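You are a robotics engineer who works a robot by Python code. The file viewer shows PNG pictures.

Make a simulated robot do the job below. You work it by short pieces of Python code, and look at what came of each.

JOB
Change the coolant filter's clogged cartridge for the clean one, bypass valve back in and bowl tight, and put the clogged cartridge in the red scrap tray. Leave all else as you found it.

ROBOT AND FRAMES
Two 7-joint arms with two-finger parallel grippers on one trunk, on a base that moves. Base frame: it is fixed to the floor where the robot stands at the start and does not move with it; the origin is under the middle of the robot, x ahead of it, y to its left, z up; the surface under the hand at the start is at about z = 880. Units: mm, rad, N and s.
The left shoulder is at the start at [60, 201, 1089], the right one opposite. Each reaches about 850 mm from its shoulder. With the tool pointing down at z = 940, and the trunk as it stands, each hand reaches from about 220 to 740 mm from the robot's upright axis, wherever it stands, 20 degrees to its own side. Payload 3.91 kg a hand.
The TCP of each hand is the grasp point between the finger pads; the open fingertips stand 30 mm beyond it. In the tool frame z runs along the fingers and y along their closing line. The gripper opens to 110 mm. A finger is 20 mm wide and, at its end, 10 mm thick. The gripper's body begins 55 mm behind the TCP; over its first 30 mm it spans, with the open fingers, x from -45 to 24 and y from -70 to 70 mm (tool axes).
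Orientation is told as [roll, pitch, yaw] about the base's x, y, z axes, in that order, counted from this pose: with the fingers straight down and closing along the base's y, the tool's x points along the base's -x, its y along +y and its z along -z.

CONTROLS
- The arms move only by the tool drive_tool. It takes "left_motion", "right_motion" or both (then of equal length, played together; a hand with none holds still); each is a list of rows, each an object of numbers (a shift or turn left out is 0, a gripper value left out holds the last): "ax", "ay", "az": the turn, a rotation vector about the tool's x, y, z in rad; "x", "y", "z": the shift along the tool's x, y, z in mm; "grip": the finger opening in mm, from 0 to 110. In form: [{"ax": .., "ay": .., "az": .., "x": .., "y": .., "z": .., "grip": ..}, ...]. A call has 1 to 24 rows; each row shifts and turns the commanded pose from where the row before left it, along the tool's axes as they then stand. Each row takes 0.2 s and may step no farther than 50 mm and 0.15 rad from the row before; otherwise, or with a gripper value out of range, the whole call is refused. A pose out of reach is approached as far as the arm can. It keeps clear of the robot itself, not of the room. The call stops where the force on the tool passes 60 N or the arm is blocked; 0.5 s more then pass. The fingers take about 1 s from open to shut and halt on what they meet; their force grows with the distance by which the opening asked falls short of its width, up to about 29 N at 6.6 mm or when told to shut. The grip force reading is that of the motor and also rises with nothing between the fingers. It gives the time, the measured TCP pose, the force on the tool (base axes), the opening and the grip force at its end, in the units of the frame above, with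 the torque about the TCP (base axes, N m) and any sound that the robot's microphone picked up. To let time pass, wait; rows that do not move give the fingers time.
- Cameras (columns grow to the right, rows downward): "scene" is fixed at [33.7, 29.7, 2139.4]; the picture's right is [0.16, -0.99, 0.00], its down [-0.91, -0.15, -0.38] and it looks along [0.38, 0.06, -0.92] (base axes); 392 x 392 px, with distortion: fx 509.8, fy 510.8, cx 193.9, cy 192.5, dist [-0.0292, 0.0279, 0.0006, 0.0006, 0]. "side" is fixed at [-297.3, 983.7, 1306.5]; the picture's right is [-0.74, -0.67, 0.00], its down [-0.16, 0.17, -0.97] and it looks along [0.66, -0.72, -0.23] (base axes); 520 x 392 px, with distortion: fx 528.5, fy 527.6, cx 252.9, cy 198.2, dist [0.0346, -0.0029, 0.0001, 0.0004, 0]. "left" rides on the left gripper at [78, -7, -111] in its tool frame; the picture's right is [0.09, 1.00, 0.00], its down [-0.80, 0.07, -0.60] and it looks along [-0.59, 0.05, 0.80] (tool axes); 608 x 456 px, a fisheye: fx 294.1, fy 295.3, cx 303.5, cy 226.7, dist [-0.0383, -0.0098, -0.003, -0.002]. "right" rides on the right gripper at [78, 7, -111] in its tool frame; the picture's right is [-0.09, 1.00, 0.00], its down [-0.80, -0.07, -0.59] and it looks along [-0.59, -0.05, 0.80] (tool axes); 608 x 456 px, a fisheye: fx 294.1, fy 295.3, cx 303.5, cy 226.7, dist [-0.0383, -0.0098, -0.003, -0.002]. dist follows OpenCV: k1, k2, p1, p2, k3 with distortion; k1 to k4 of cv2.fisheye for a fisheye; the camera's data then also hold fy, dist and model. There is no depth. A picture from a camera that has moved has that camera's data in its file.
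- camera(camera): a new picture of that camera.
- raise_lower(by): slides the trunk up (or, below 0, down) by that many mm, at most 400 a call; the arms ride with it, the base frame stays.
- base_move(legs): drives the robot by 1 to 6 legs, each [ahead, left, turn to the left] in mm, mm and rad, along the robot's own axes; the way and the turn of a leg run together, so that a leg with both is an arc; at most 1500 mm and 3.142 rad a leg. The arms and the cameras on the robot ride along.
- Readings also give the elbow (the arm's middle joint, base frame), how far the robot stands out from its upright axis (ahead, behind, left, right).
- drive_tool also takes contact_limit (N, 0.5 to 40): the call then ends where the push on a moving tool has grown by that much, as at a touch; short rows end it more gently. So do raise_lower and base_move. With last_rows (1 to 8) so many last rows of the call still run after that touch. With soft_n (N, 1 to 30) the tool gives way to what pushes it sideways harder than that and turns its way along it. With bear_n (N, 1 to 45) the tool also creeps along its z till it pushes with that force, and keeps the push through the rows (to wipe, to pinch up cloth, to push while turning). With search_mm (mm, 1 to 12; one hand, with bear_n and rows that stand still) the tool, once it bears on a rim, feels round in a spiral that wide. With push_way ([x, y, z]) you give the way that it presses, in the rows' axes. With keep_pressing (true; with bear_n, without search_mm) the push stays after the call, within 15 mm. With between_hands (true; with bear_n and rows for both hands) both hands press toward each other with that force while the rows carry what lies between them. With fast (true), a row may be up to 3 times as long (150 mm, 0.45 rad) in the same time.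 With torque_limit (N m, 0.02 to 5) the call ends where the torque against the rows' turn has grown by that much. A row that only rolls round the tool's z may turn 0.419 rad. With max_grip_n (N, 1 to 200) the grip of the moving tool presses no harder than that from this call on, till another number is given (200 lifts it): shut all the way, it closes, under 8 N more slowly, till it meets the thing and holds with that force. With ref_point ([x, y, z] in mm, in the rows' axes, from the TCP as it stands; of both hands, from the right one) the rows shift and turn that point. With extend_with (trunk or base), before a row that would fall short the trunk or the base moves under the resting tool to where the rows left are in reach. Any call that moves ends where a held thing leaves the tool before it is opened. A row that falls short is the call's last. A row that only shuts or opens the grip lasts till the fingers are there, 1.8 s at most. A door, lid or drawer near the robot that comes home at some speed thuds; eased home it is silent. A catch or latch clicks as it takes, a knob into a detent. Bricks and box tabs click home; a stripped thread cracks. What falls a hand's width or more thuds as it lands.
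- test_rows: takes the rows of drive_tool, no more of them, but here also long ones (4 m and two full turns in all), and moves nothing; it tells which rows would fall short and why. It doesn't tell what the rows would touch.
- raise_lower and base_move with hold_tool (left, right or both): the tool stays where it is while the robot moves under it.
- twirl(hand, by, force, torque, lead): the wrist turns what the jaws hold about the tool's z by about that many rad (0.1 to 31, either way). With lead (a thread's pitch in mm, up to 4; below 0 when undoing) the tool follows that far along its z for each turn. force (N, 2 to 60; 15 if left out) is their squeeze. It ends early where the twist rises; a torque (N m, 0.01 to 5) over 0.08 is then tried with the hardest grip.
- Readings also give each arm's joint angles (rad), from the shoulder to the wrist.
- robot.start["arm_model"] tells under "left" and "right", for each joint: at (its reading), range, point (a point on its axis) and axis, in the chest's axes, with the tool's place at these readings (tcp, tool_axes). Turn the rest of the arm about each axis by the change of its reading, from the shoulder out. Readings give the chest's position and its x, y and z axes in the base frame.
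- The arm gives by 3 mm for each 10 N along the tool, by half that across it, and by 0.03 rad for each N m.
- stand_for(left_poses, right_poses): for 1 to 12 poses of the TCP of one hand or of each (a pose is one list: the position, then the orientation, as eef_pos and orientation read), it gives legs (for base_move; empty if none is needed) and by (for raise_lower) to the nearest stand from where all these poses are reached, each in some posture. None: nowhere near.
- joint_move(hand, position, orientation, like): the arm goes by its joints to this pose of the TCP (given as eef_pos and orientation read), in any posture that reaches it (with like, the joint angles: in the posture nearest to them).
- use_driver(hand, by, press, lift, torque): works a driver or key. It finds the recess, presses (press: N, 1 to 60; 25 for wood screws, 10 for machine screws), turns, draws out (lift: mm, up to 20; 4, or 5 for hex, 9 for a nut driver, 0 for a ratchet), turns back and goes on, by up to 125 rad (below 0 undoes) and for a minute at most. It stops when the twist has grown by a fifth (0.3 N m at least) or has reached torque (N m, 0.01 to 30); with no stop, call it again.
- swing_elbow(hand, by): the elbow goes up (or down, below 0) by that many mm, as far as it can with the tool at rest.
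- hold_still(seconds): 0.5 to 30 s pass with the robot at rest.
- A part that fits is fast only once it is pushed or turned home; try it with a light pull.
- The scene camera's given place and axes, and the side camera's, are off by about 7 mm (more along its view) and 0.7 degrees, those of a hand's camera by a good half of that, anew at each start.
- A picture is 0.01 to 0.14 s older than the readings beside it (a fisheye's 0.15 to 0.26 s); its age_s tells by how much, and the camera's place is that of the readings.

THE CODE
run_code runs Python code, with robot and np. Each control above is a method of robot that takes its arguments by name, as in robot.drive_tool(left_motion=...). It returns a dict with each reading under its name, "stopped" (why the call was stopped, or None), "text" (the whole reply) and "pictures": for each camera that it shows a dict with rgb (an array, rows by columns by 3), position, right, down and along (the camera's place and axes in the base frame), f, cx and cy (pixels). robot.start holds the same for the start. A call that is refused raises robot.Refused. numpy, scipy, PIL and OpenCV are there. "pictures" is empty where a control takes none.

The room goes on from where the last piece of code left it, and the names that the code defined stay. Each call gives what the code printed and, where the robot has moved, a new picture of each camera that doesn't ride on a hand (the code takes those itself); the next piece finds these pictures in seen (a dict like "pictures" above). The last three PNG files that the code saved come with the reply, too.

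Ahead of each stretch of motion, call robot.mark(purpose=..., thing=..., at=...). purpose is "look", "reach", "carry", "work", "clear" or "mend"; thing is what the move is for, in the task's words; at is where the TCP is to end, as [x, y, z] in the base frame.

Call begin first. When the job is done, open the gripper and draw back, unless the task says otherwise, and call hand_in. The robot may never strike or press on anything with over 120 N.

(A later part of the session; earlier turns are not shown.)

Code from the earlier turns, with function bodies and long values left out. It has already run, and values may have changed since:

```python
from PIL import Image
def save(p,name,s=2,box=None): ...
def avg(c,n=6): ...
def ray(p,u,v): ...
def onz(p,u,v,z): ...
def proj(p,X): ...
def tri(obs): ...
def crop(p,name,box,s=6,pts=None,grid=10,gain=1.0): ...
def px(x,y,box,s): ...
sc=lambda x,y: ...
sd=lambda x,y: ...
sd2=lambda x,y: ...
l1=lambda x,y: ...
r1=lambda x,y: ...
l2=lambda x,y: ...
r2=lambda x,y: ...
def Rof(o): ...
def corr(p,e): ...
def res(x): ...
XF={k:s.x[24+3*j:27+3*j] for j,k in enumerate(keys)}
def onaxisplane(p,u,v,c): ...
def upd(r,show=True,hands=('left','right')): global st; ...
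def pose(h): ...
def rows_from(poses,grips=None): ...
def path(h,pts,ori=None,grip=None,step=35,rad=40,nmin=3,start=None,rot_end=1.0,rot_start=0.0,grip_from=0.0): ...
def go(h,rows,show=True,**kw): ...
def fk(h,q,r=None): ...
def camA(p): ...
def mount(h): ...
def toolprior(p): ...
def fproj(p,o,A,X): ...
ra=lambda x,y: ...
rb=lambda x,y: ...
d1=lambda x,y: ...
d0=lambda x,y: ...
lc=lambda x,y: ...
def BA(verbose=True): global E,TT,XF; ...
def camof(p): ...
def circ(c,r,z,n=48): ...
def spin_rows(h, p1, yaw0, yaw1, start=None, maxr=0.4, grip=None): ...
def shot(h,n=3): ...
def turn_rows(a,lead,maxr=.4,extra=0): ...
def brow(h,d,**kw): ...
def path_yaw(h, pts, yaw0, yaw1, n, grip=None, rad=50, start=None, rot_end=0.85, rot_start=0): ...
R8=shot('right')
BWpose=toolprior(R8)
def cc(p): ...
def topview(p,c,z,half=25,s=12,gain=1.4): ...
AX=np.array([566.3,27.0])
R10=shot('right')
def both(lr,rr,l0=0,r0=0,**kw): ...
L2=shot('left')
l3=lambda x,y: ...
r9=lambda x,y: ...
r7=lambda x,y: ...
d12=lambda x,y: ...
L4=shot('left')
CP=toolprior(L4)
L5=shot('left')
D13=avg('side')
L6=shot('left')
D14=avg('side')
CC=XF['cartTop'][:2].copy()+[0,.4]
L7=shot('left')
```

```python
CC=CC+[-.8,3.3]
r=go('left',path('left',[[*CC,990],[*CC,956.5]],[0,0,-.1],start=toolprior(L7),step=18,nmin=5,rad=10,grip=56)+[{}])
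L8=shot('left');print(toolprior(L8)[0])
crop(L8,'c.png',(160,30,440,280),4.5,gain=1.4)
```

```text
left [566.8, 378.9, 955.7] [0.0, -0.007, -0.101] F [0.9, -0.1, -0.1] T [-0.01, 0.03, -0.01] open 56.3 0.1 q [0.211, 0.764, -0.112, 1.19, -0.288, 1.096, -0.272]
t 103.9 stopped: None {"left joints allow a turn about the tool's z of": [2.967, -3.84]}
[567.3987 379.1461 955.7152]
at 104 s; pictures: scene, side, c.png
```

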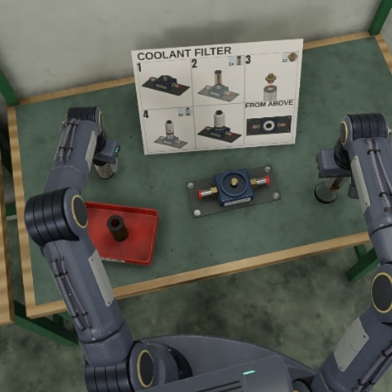

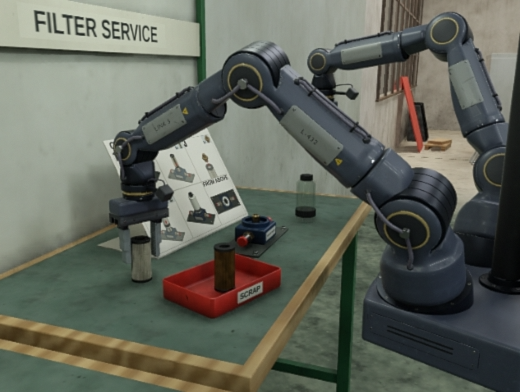

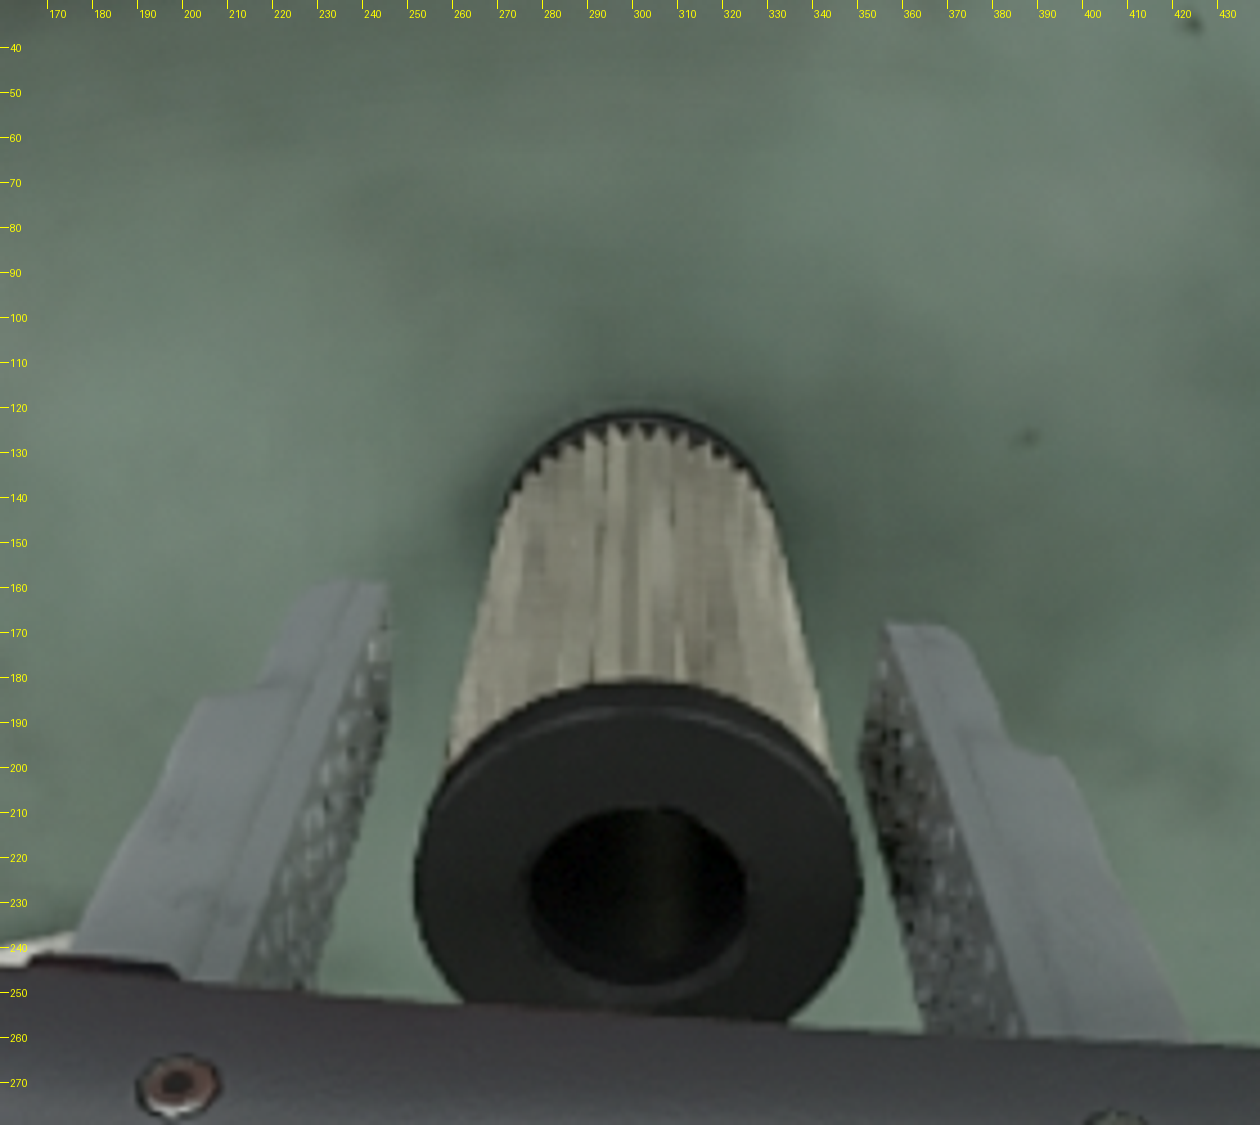

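```python
r=go('left',[dict(x=-1.8,y=.7,ay=.004,grip=50),dict(grip=0)],max_grip_n=20)
L9=shot('left');print(toolprior(L9)[0])
robot.mark(purpose='carry',thing='clean cartridge',at=[565.5,27.8,1001])
r=go('left',path('left',[[569,379,1060],[565.5,28,1065],[565.5,28,1035]],[0,0,-.3],start=toolprior(L9),rad=75,step=38)+[{}])
L10=shot('left');D15=avg('side');S15=avg('scene');print(toolprior(L10)[0])
crop(L9,'a.png',(160,30,440,280),3.5,gain=1.4);crop(L10,'c.png',(160,30,440,280),3.5,gain=1.4)
crop(D15,'b.png',(225,150,290,235),12,gain=1.5)
```

```text
left [569.8, 379.2, 956.0] [0.002, 0.004, -0.101] F [0.4, 0.5, 0.1] T [0.01, 0.03, 0.01] open 41.4 17.2 q [0.208, 0.775, -0.113, 1.169, -0.29, 1.117, -0.269]
t 105.6 stopped: None {"left joints allow a turn about the tool's z of": [2.967, -3.84]}
[569.2298 379.6686 956.5616]
left [566.0, 27.6, 1034.9] [-0.005, -0.002, -0.299] F [-0.2, -0.1, -0.1] T [-0.02, 0.0, -0.02] open 41.4 17.6 q [-0.408, 0.89, -0.014, 1.112, -0.321, 1.29, 0.215]
t 109.9 stopped: None {"left joints allow a turn about the tool's z of": [3.491, -3.316]}
[ 565.781    28.2933 1034.765 ]
at 110 s; pictures: scene, side, a.png, c.png, b.png
```

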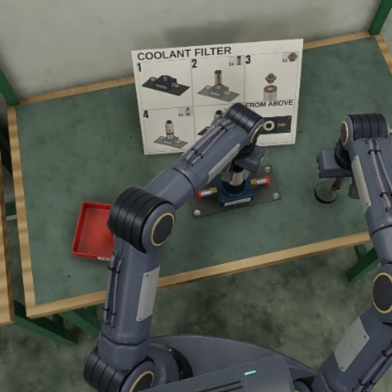

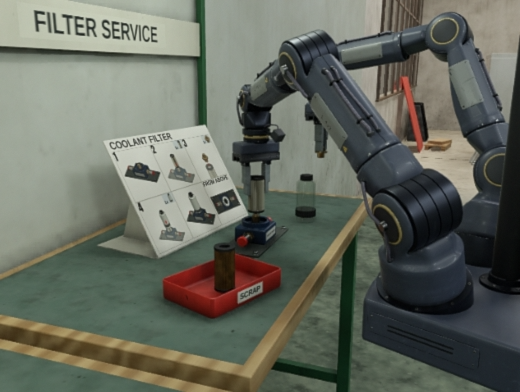

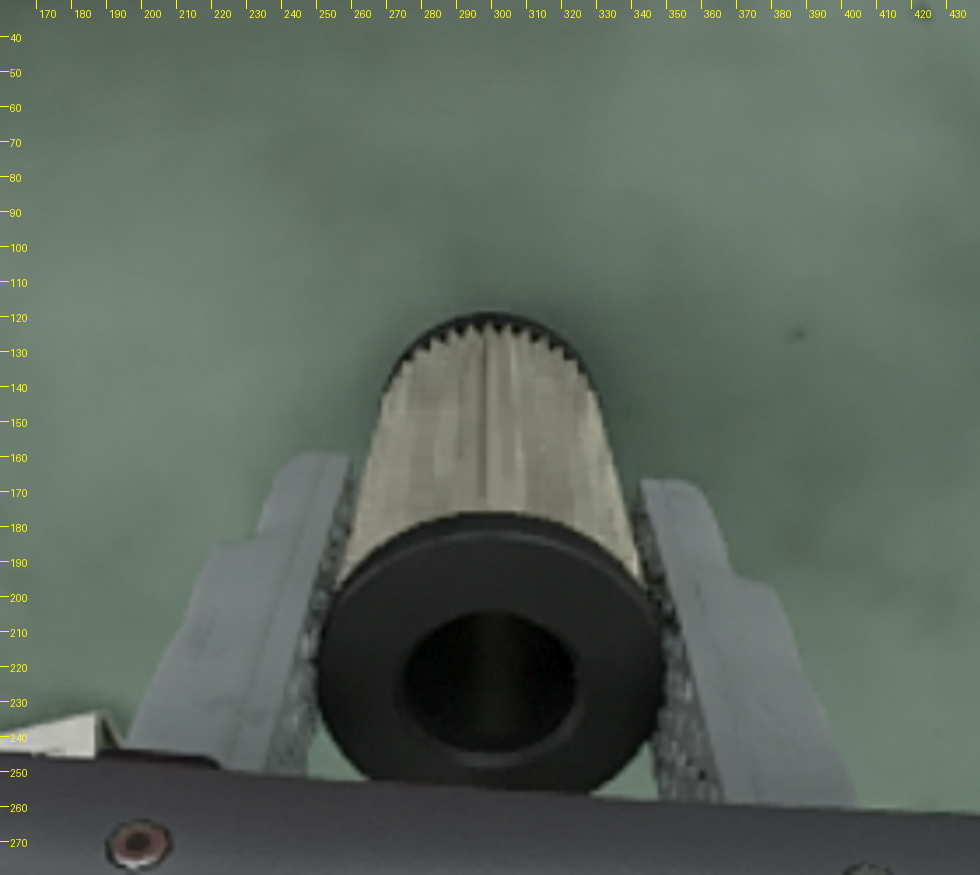

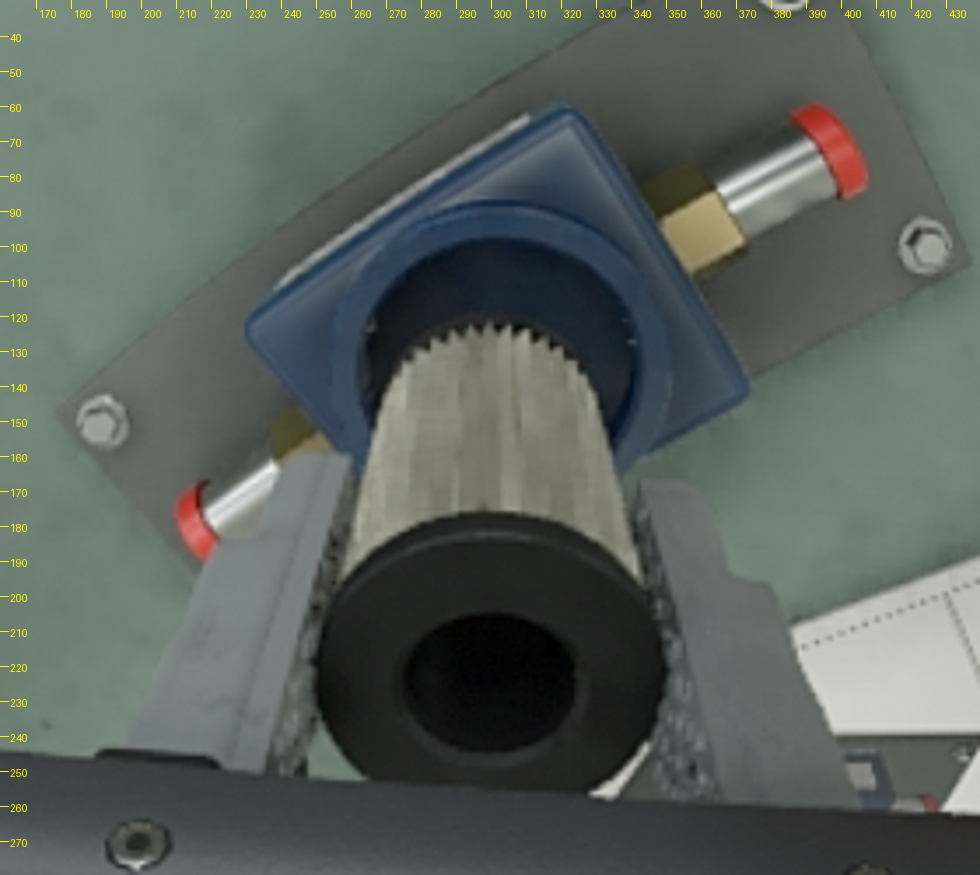

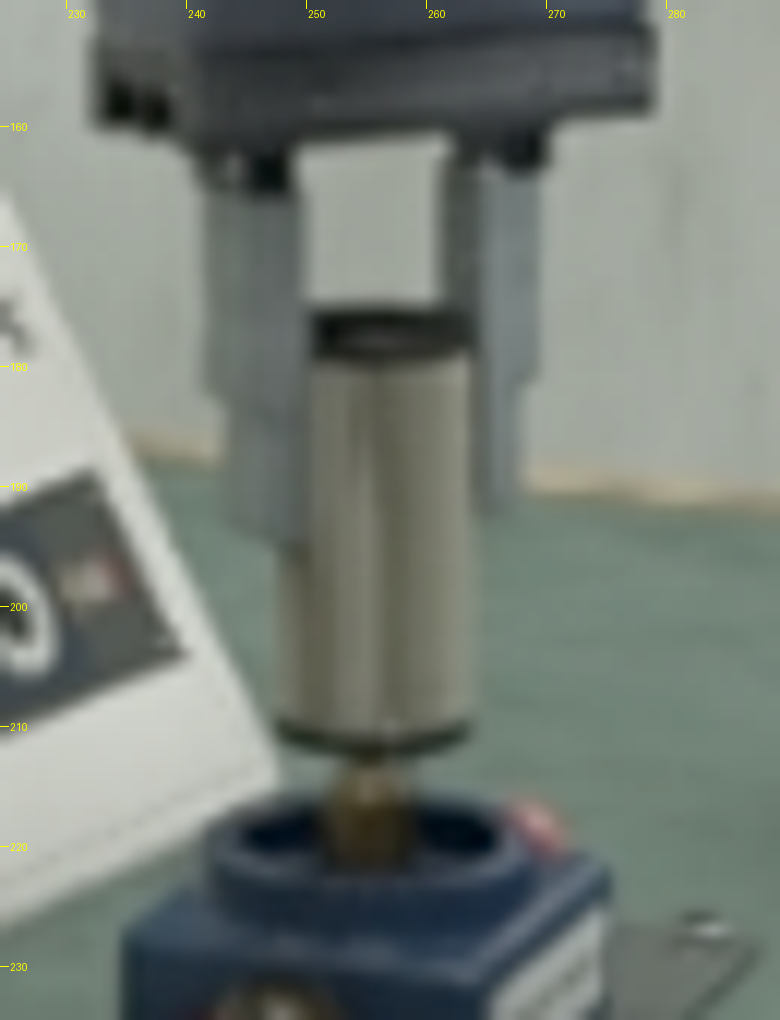

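```python
rows=[brow('left',[.4,.4,-3],ax=-.003)]+[dict(z=4)]*7+[dict(z=2)]*5
r=go('left',rows,contact_limit=6)
L11=shot('left');D16=avg('side');print(toolprior(L11)[0])
crop(L11,'c.png',(160,30,440,280),3.5,gain=1.4)
crop(D16,'b.png',(225,150,290,235),12,gain=1.5)
```

```text
left [566.1, 28.2, 1000.4] [0.002, -0.001, -0.3] F [-0.4, -0.7, -0.2] T [-0.03, 0.0, 0.02] open 41.4 17.3 q [-0.398, 0.927, -0.023, 1.154, -0.332, 1.213, 0.223]
t 112.7 stopped: stopped in row 12 (left hand): the force on the tool changed by as much as was asked; the commanded pose now lies on the row's line, as far along as the tool got {"left joints allow a turn about the tool's z of": [3.491, -3.316], 'stopped in row 12 (left hand)': "the force on the tool changed by as much as was asked; the commanded pose now lies on the row's line, as far along as the tool got"}
[ 565.4964   28.0532 1001.2852]
at 113 s; pictures: scene, side, c.png, b.png
```

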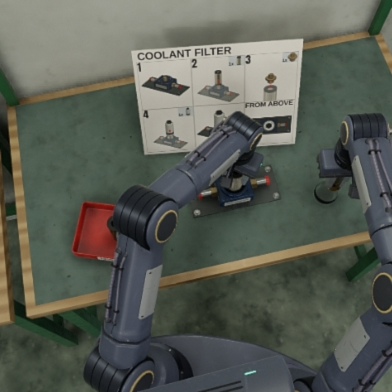

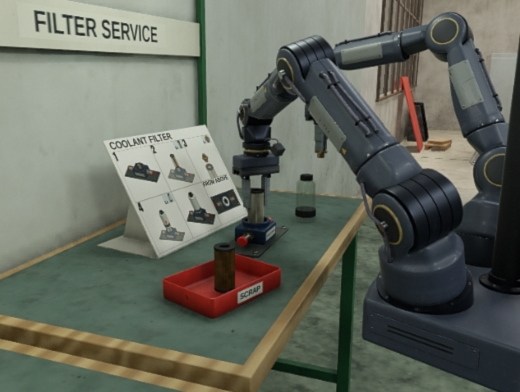

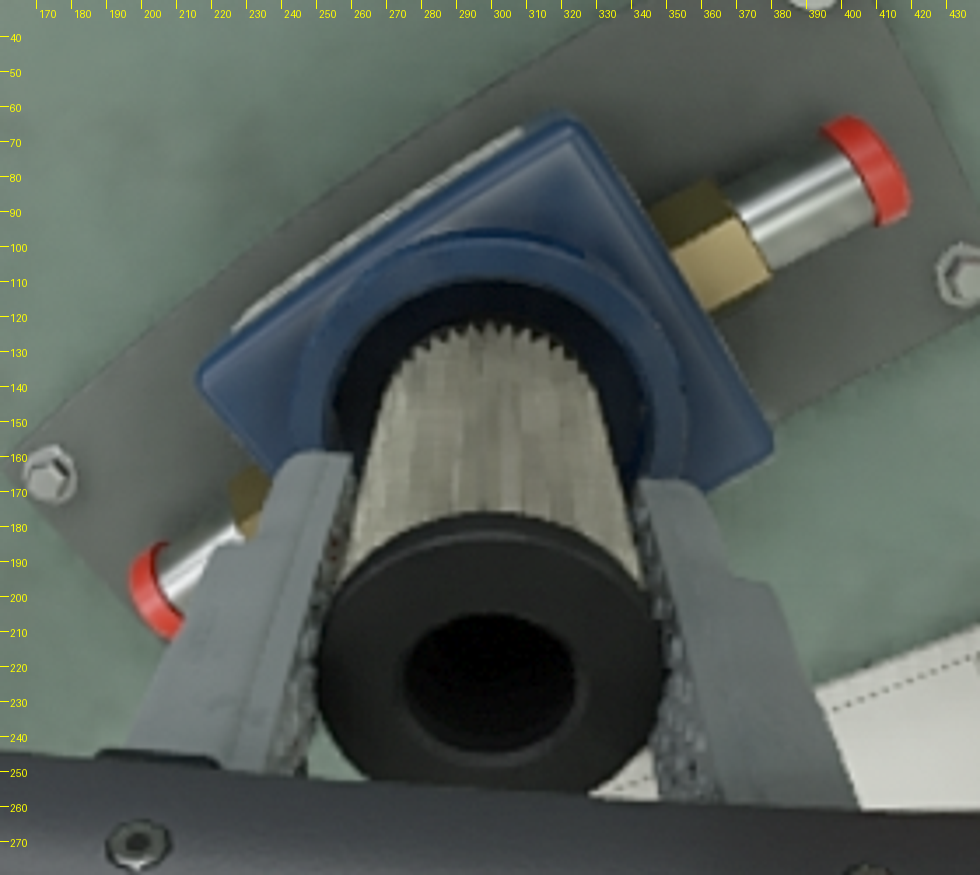

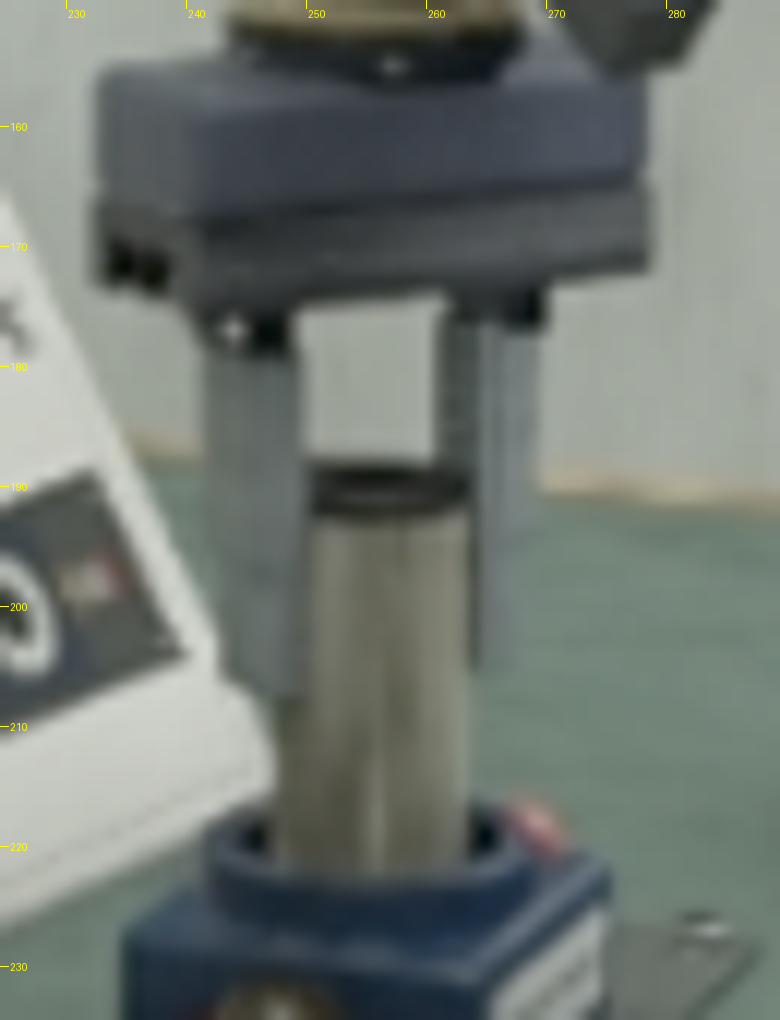

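```python
robot.mark(purpose='work',thing='clean cartridge',at=[565.6,28,1001])
r=go('left',[dict(z=2),dict(z=2),dict(z=1.5),{},{}])
L12=shot('left');print(toolprior(L12)[0])
crop(L12,'c.png',(160,30,440,280),3.5,gain=1.4)
```

```text
left [566.2, 28.1, 1000.3] [0.002, 0.001, -0.3] F [-1.0, 1.2, 9.6] T [0.03, 0.18, -0.1] open 41.4 17.2 q [-0.396, 0.932, -0.023, 1.147, -0.33, 1.216, 0.222]
t 113.8 stopped: None {'left_mean force': [-1.51, 1.61, 9.79], 'right_mean force': [-0.07, -0.24, -0.53], "left joints allow a turn about the tool's z of": [3.491, -3.316]}
[ 565.5984   27.9895 1001.1624]
at 114 s; pictures: scene, side, c.png
```

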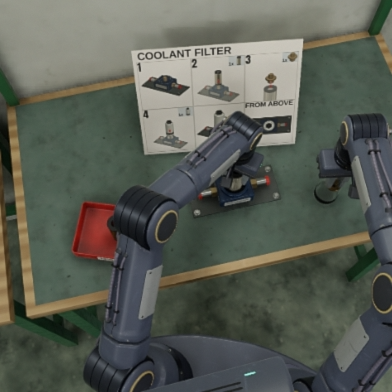

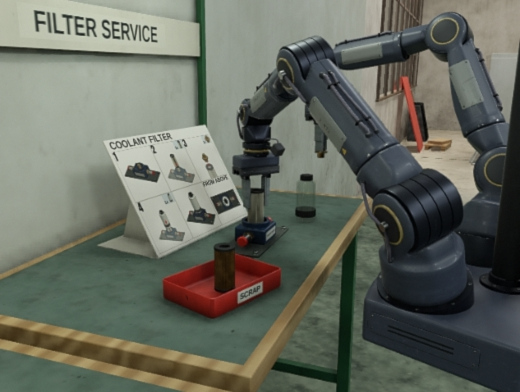

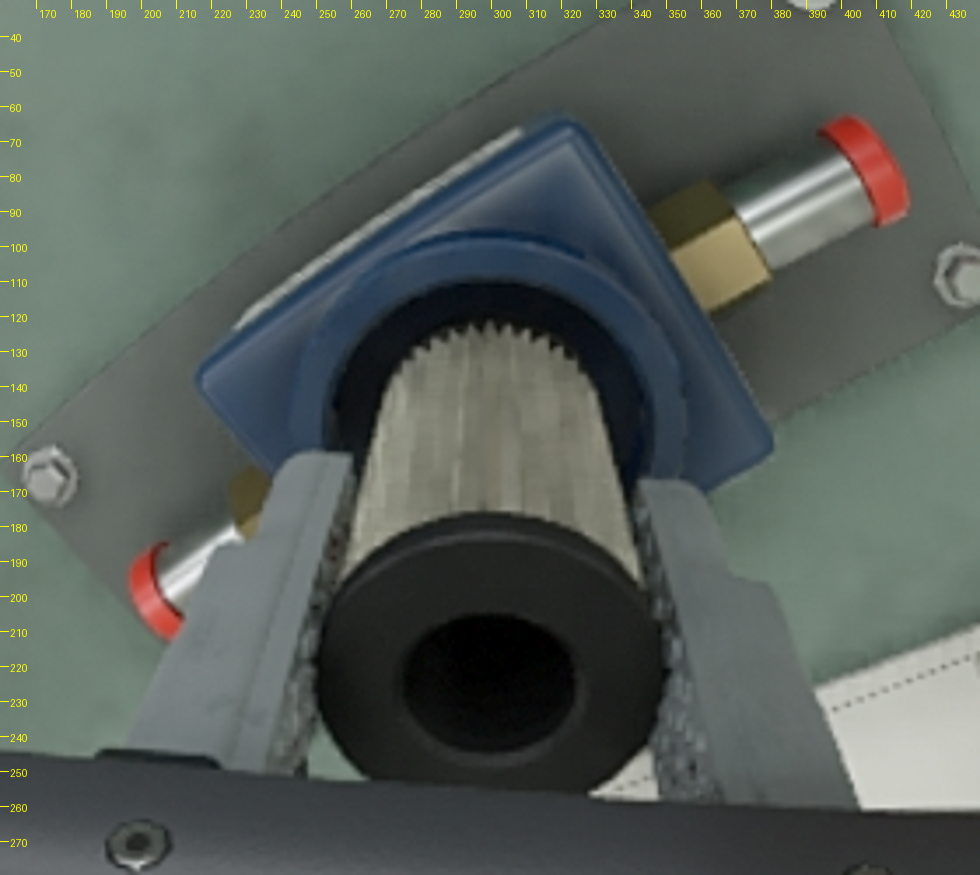

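```python
robot.mark(purpose='clear',thing='clean cartridge',at=[420,280,1190])
r=go('left',[dict(z=-4.5),dict(grip=66)],show=False)
lr=path('left',[[565.6,28,1100],[420,280,1190]],[0,0,0],step=38,rad=45)
rr=path('right',[[*AX,1120],[*AX,1072]],[0,0,.372],step=32,rad=35)
print(len(lr),len(rr))
robot.mark(purpose='carry',thing='bypass valve',at=[566.3,27,1050])
r=both(lr,rr+[{}],r0=7)
R12=shot('right');D17=avg('side');print(toolprior(R12)[0])
crop(D17,'b.png',(225,140,290,235),11,gain=1.5)
crop(R12,'c.png',(240,90,360,220),8,gain=1.8)
crop(R10,'a.png',(240,90,360,220),8,gain=1.8)
```

```text
14 11
left [418.2, 278.9, 1190.1] [-0.003, -0.006, -0.002] F [0.4, -0.8, 0.1] T [0.01, 0.0, -0.05] open 66.3 0.1 q [-0.229, 0.134, -0.159, 1.508, -0.328, 1.522, 0.089]
right [566.9, 27.4, 1072.8] [-0.004, -0.001, 0.372] F [-0.6, -1.5, 0.1] T [-0.01, 0.04, 0.0] open 15.6 29.1 q [-0.532, 0.967, -0.059, 0.906, -0.264, 1.442, 0.178]
t 119.5 stopped: None {"left joints allow a turn about the tool's z of": [3.142, -2.967], "right joints allow a turn about the tool's z of": [3.142, -3.316]}
[ 566.6504   27.4075 1072.6229]
at 120 s; pictures: scene, side, b.png, c.png, a.png
```

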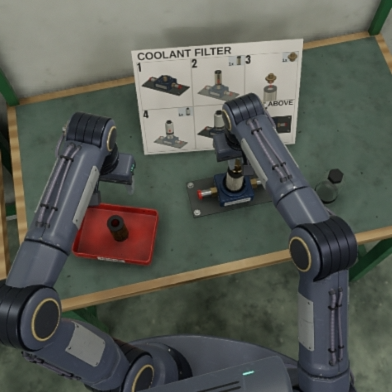

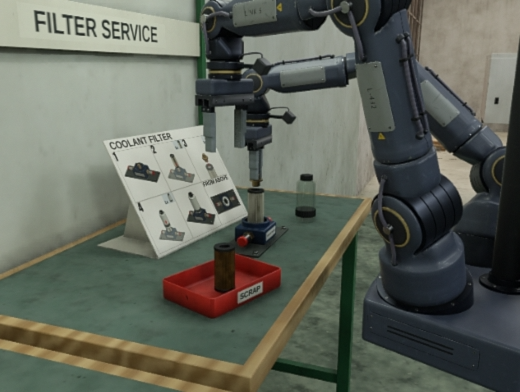

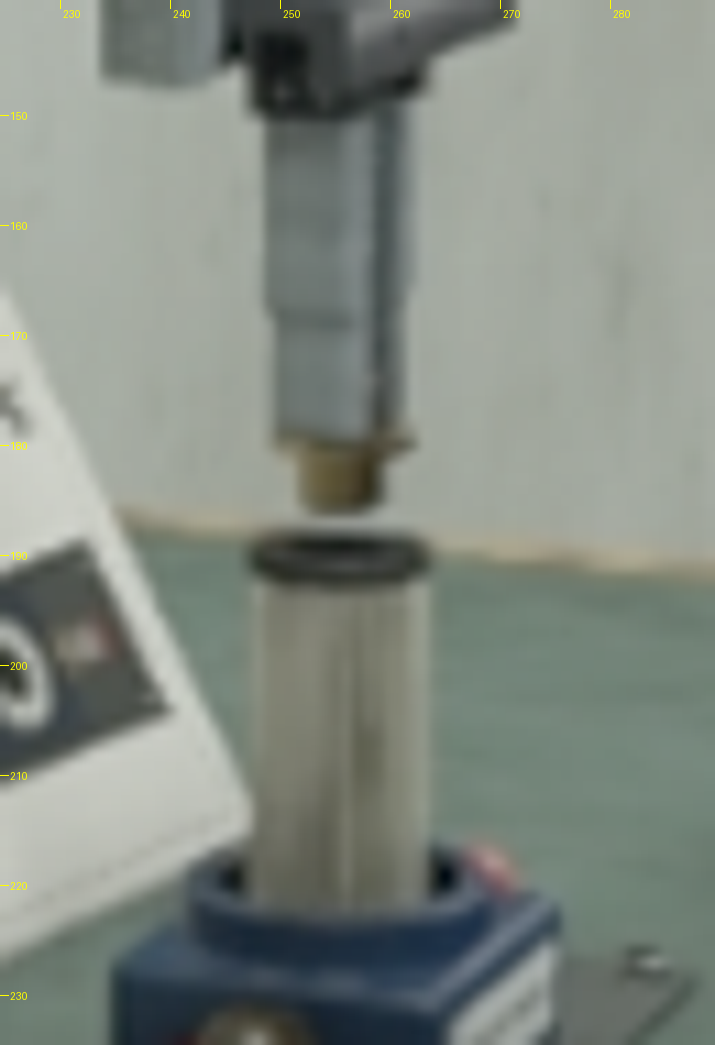

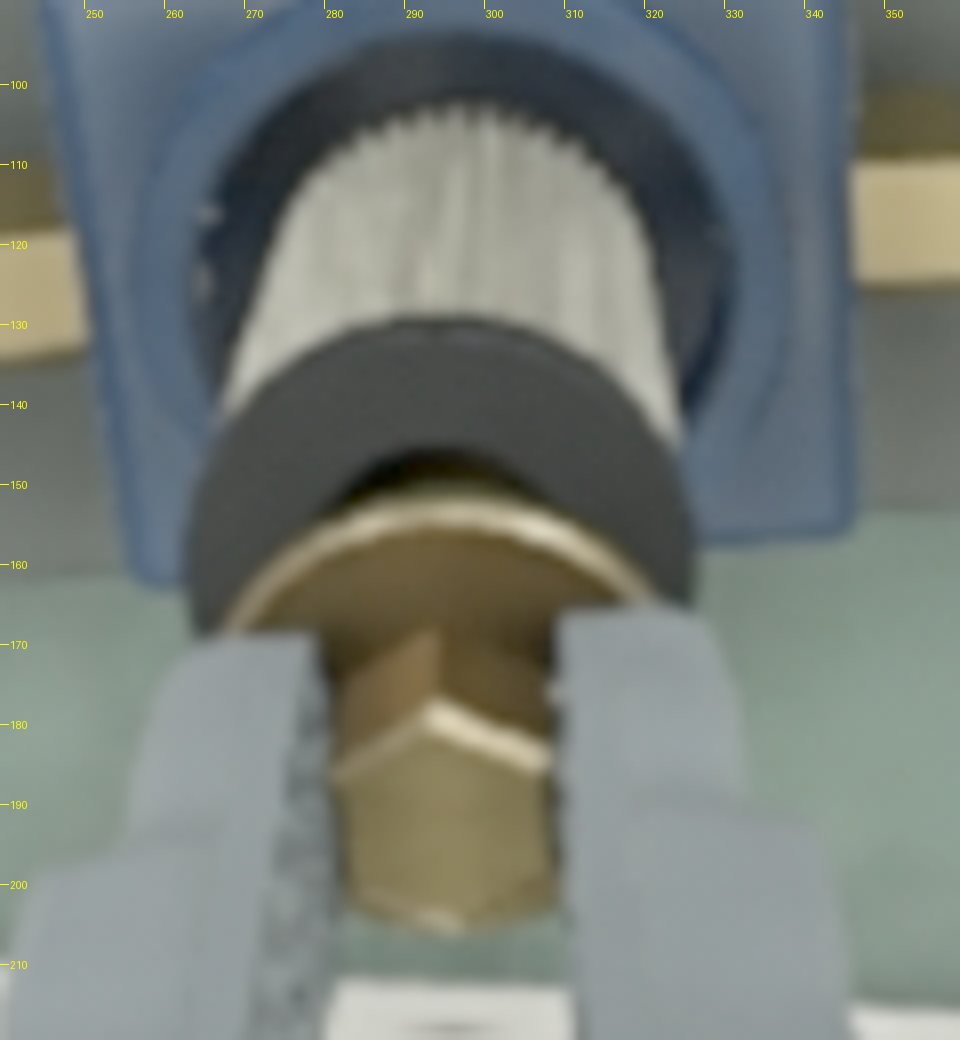

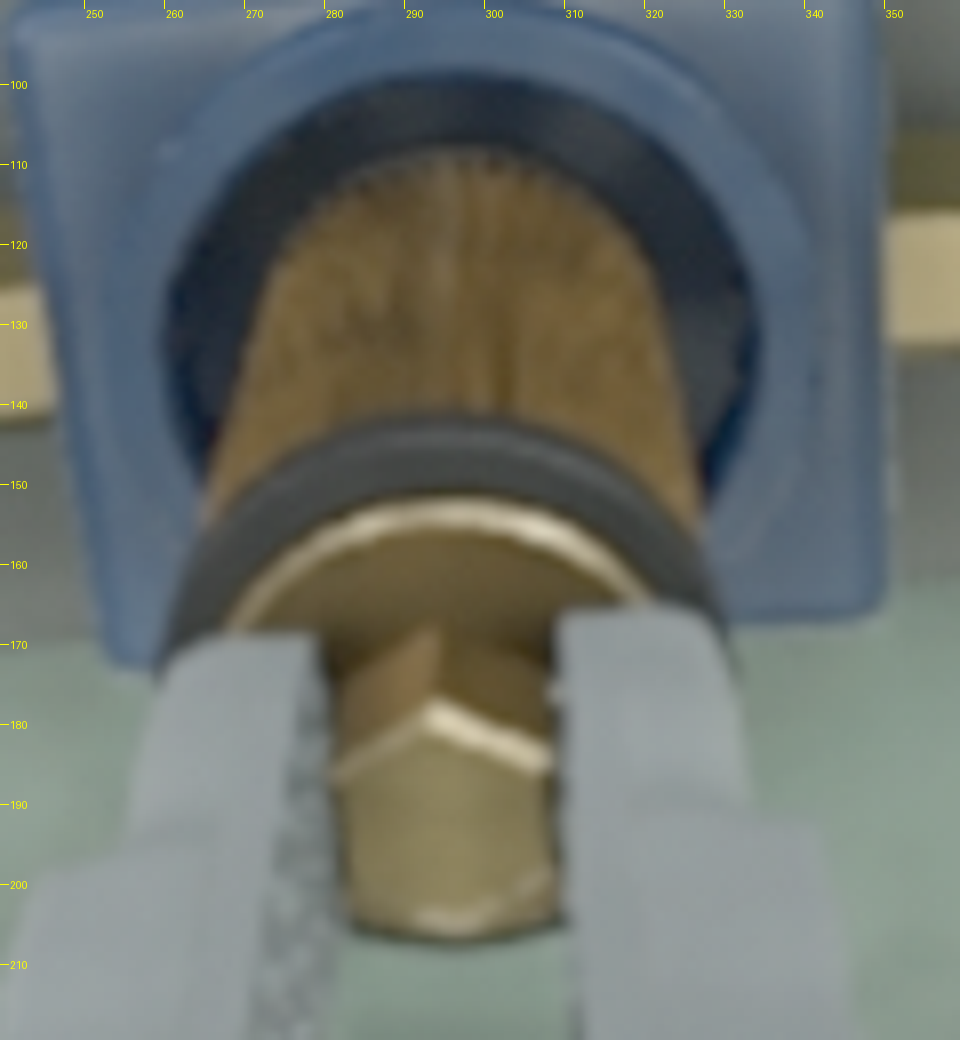

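```python
r=go('right',[dict(z=3,y=-.3)]+[dict(z=3)]*5+[dict(z=2)]*6,contact_limit=8)
R13=shot('right');D18=avg('side');print(toolprior(R13)[0])
crop(D18,'b.png',(225,140,290,235),11,gain=1.5)
crop(R13,'c.png',(240,90,360,220),8,gain=1.8)
```

```text
right [566.4, 28.1, 1050.1] [-0.001, -0.003, 0.374] F [1.8, -0.2, -0.3] T [0.05, -0.04, -0.01] open 15.6 28.5 q [-0.522, 0.974, -0.061, 0.963, -0.265, 1.372, 0.183]
t 122.4 stopped: stopped in row 12 (right hand): the force on the tool changed by as much as was asked; the commanded pose now lies on the row's line, as far along as the tool got {"right joints allow a turn about the tool's z of": [3.142, -3.491], 'stopped in row 12 (right hand)': "the force on the tool changed by as much as was asked; the commanded pose now lies on the row's line, as far along as the tool got"}
[ 566.3535   27.8064 1049.4481]
at 122 s; pictures: scene, side, b.png, c.png
```

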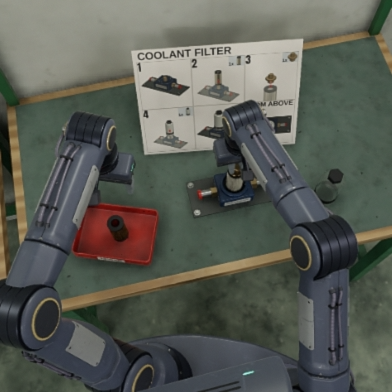

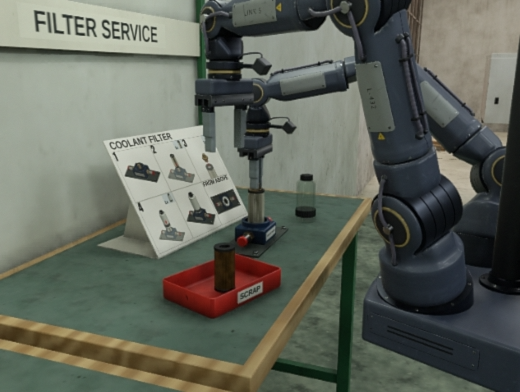

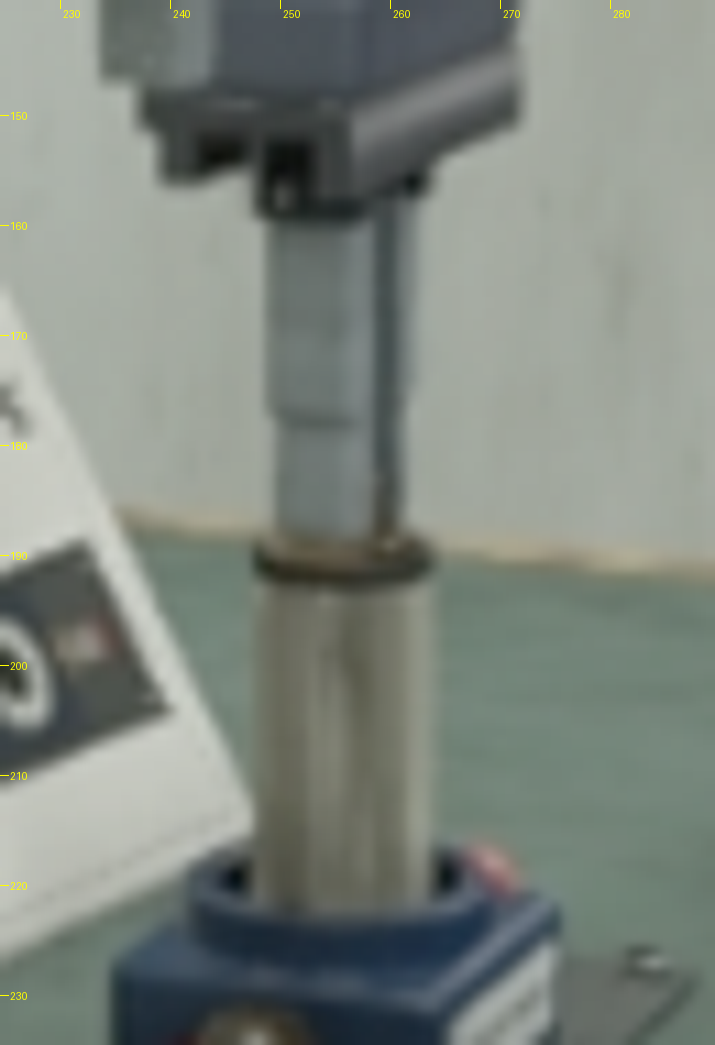

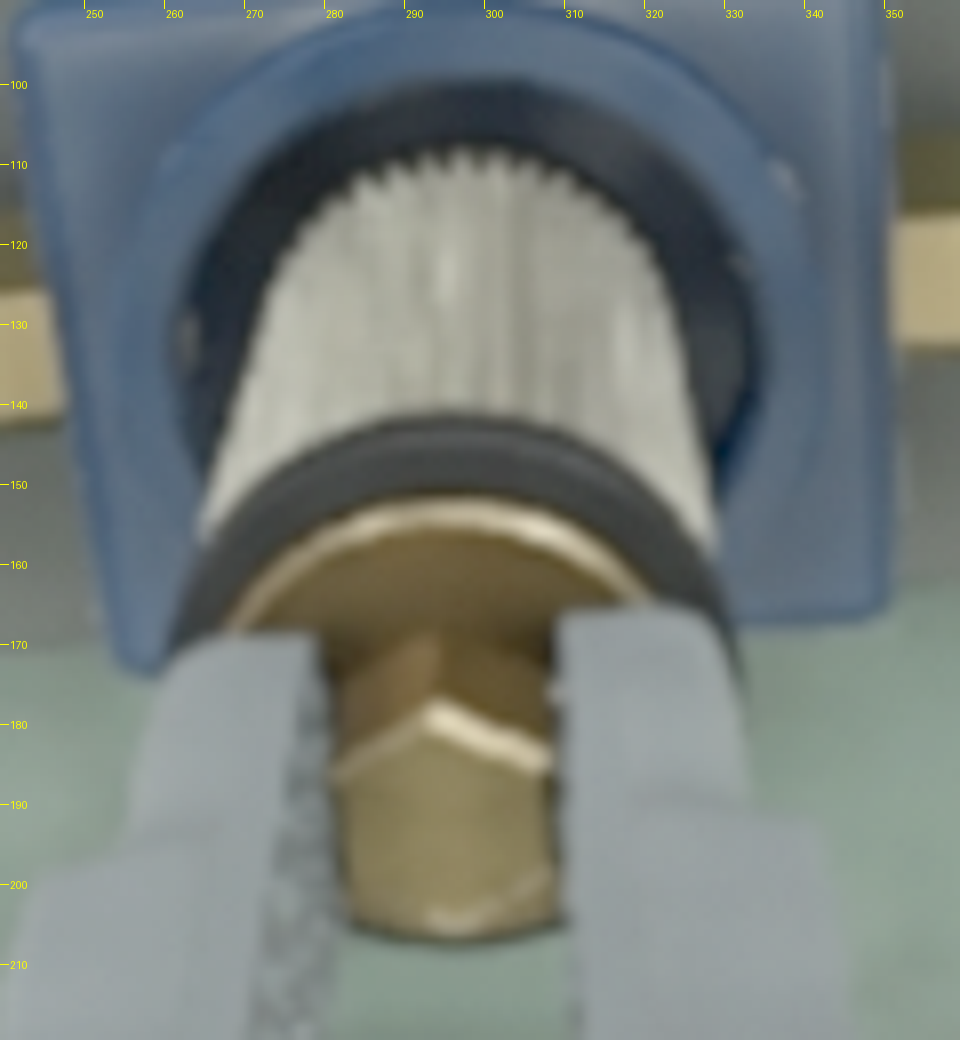

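```python
robot.mark(purpose='clear',thing='bypass valve',at=[566.3,27.5,1095])
r=go('right',[dict(grip=34)],show=False)
BW=BWpose[0][:2]
robot.mark(purpose='reach',thing='bowl',at=[float(BW[0]),float(BW[1]),979])
rows=path('right',[[566.3,27.5,1110],[*BW,1110],[*BW,979]],[0,0,1.3],start=toolprior(R13),rad=45,step=28,grip=80,grip_from=.1,rot_start=.08,rot_end=.8)
print(len(rows))
r=go('right',rows+[{}])
R14=shot('right');D19=avg('side');print(toolprior(R14)[0])
crop(D19,'b.png',(220,125,350,260),7,gain=1.5)
crop(R14,'c.png',(200,80,400,270),4.5,gain=1.6)
crop(R8,'a.png',(200,80,400,270),4.5,gain=1.6)
```

```text
19
right [589.5, -216.4, 980.5] [0.002, 0.001, 1.299] F [-0.8, -0.2, 0.3] T [0.02, 0.0, 0.01] open 79.8 0.1 q [-0.009, 0.819, 0.051, 1.204, -0.421, 1.168, -1.08]
t 128.2 stopped: None {"right joints allow a turn about the tool's z of": [4.712, -2.094]}
[ 589.3952 -216.3336  979.8479]
at 128 s; pictures: scene, side, b.png, c.png, a.png
```

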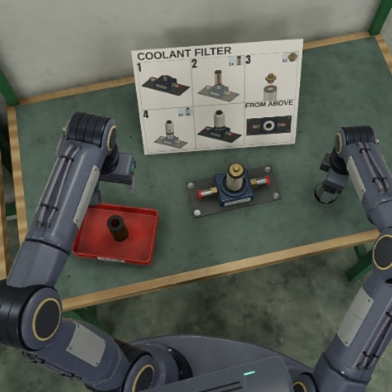

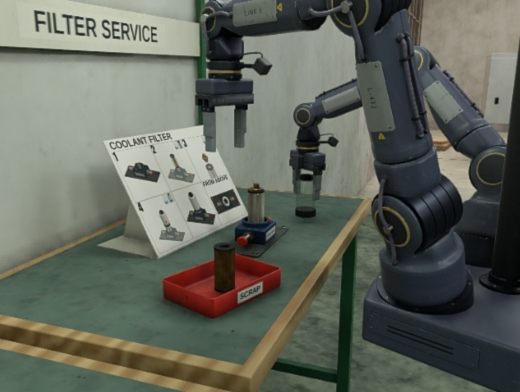

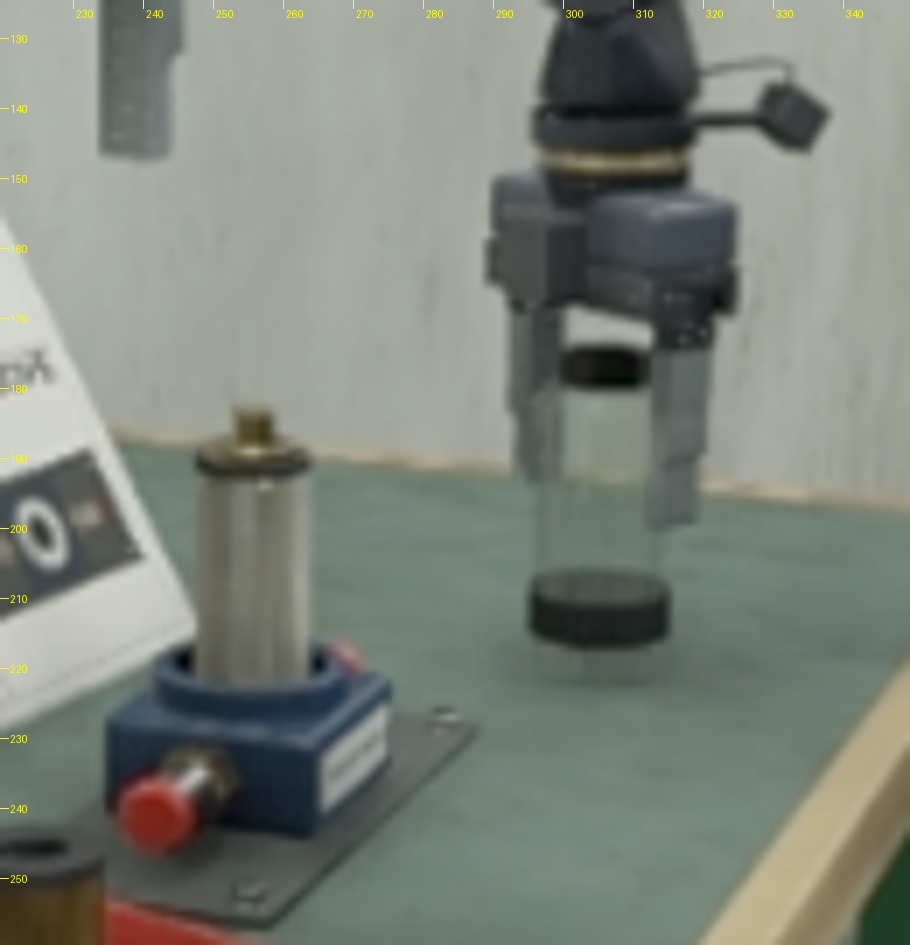

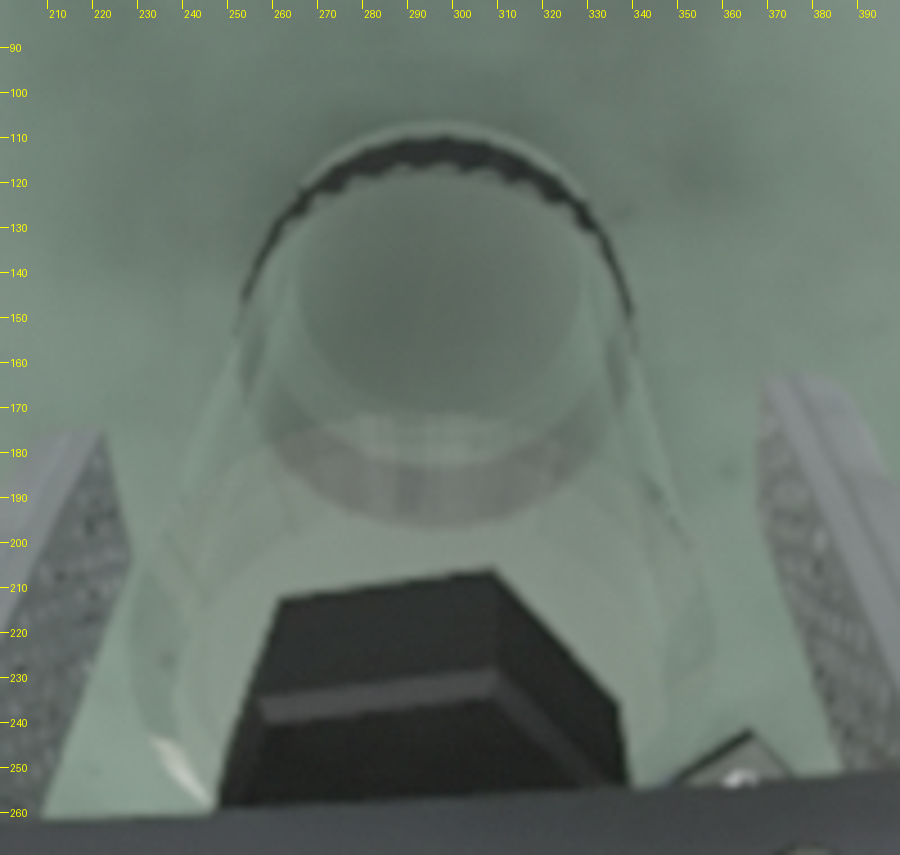

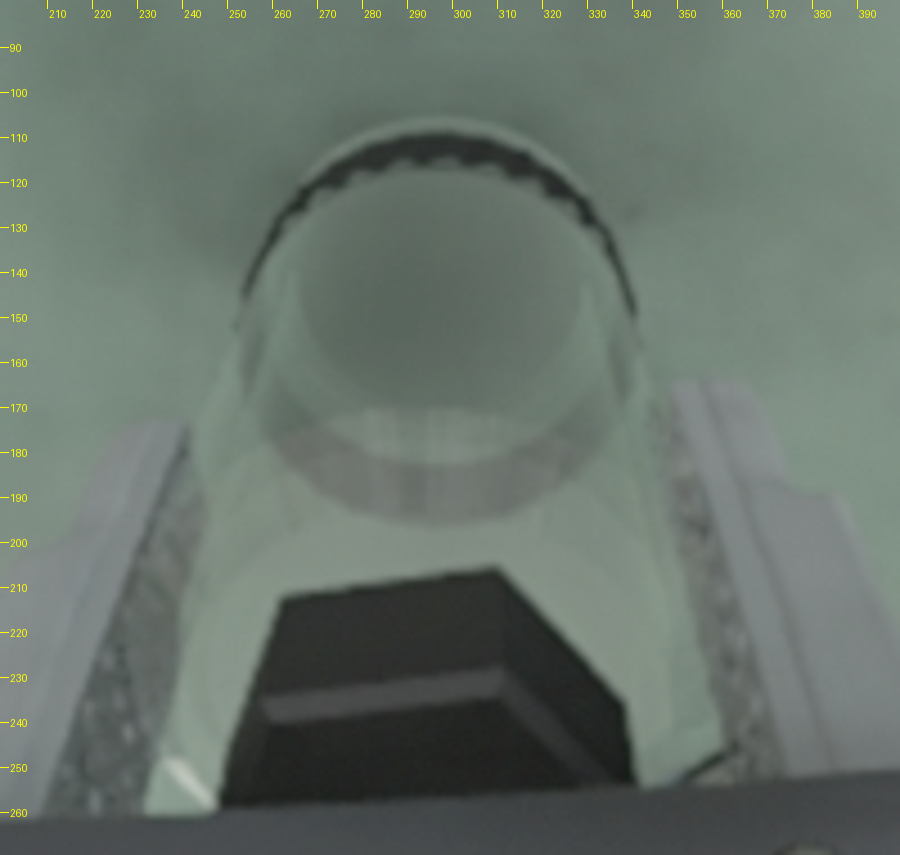

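```python
r=go('right',[dict(y=-.3,grip=62),dict(grip=0)],max_grip_n=200)
robot.mark(purpose='carry',thing='bowl',at=[566.2,27,1032])
rows=path_yaw('right',[[*BW,1160],[566.2,27,1160],[566.2,27,1142]],1.299,3.12,21,rad=90,rot_start=.08,rot_end=.95)
print(robot.test_rows(right_motion=rows)['text'])
r=go('right',rows+[{}])
R15=shot('right');D20=avg('side');print(toolprior(R15)[0])
crop(R15,'a.png',(170,60,440,290),3,gain=1.6)
crop(D20,'b.png',(220,105,295,250),8,gain=1.5)
```

```text
right [588.9, -215.5, 979.5] [0.004, 0.0, 1.3] F [0.7, 0.1, 1.3] T [-0.02, -0.03, -0.01] open 57.2 29.3 q [-0.007, 0.822, 0.051, 1.199, -0.421, 1.173, -1.082]
t 129.7 stopped: None {"right joints allow a turn about the tool's z of": [4.712, -2.094]}
every row is in reach
right [568.2, 27.3, 1140.6] [0.003, 0.003, 3.119] F [0.7, -0.1, -2.2] T [-0.01, -0.01, 0.01] open 57.2 29.3 q [-0.408, 0.983, 0.393, 0.703, -0.609, 1.707, -2.47]
t 135.0 stopped: None {"right joints allow a turn about the tool's z of": [5.76, -0.524]}
[ 568.5612   27.1818 1140.7885]
at 135 s; pictures: scene, side, a.png, b.png
```

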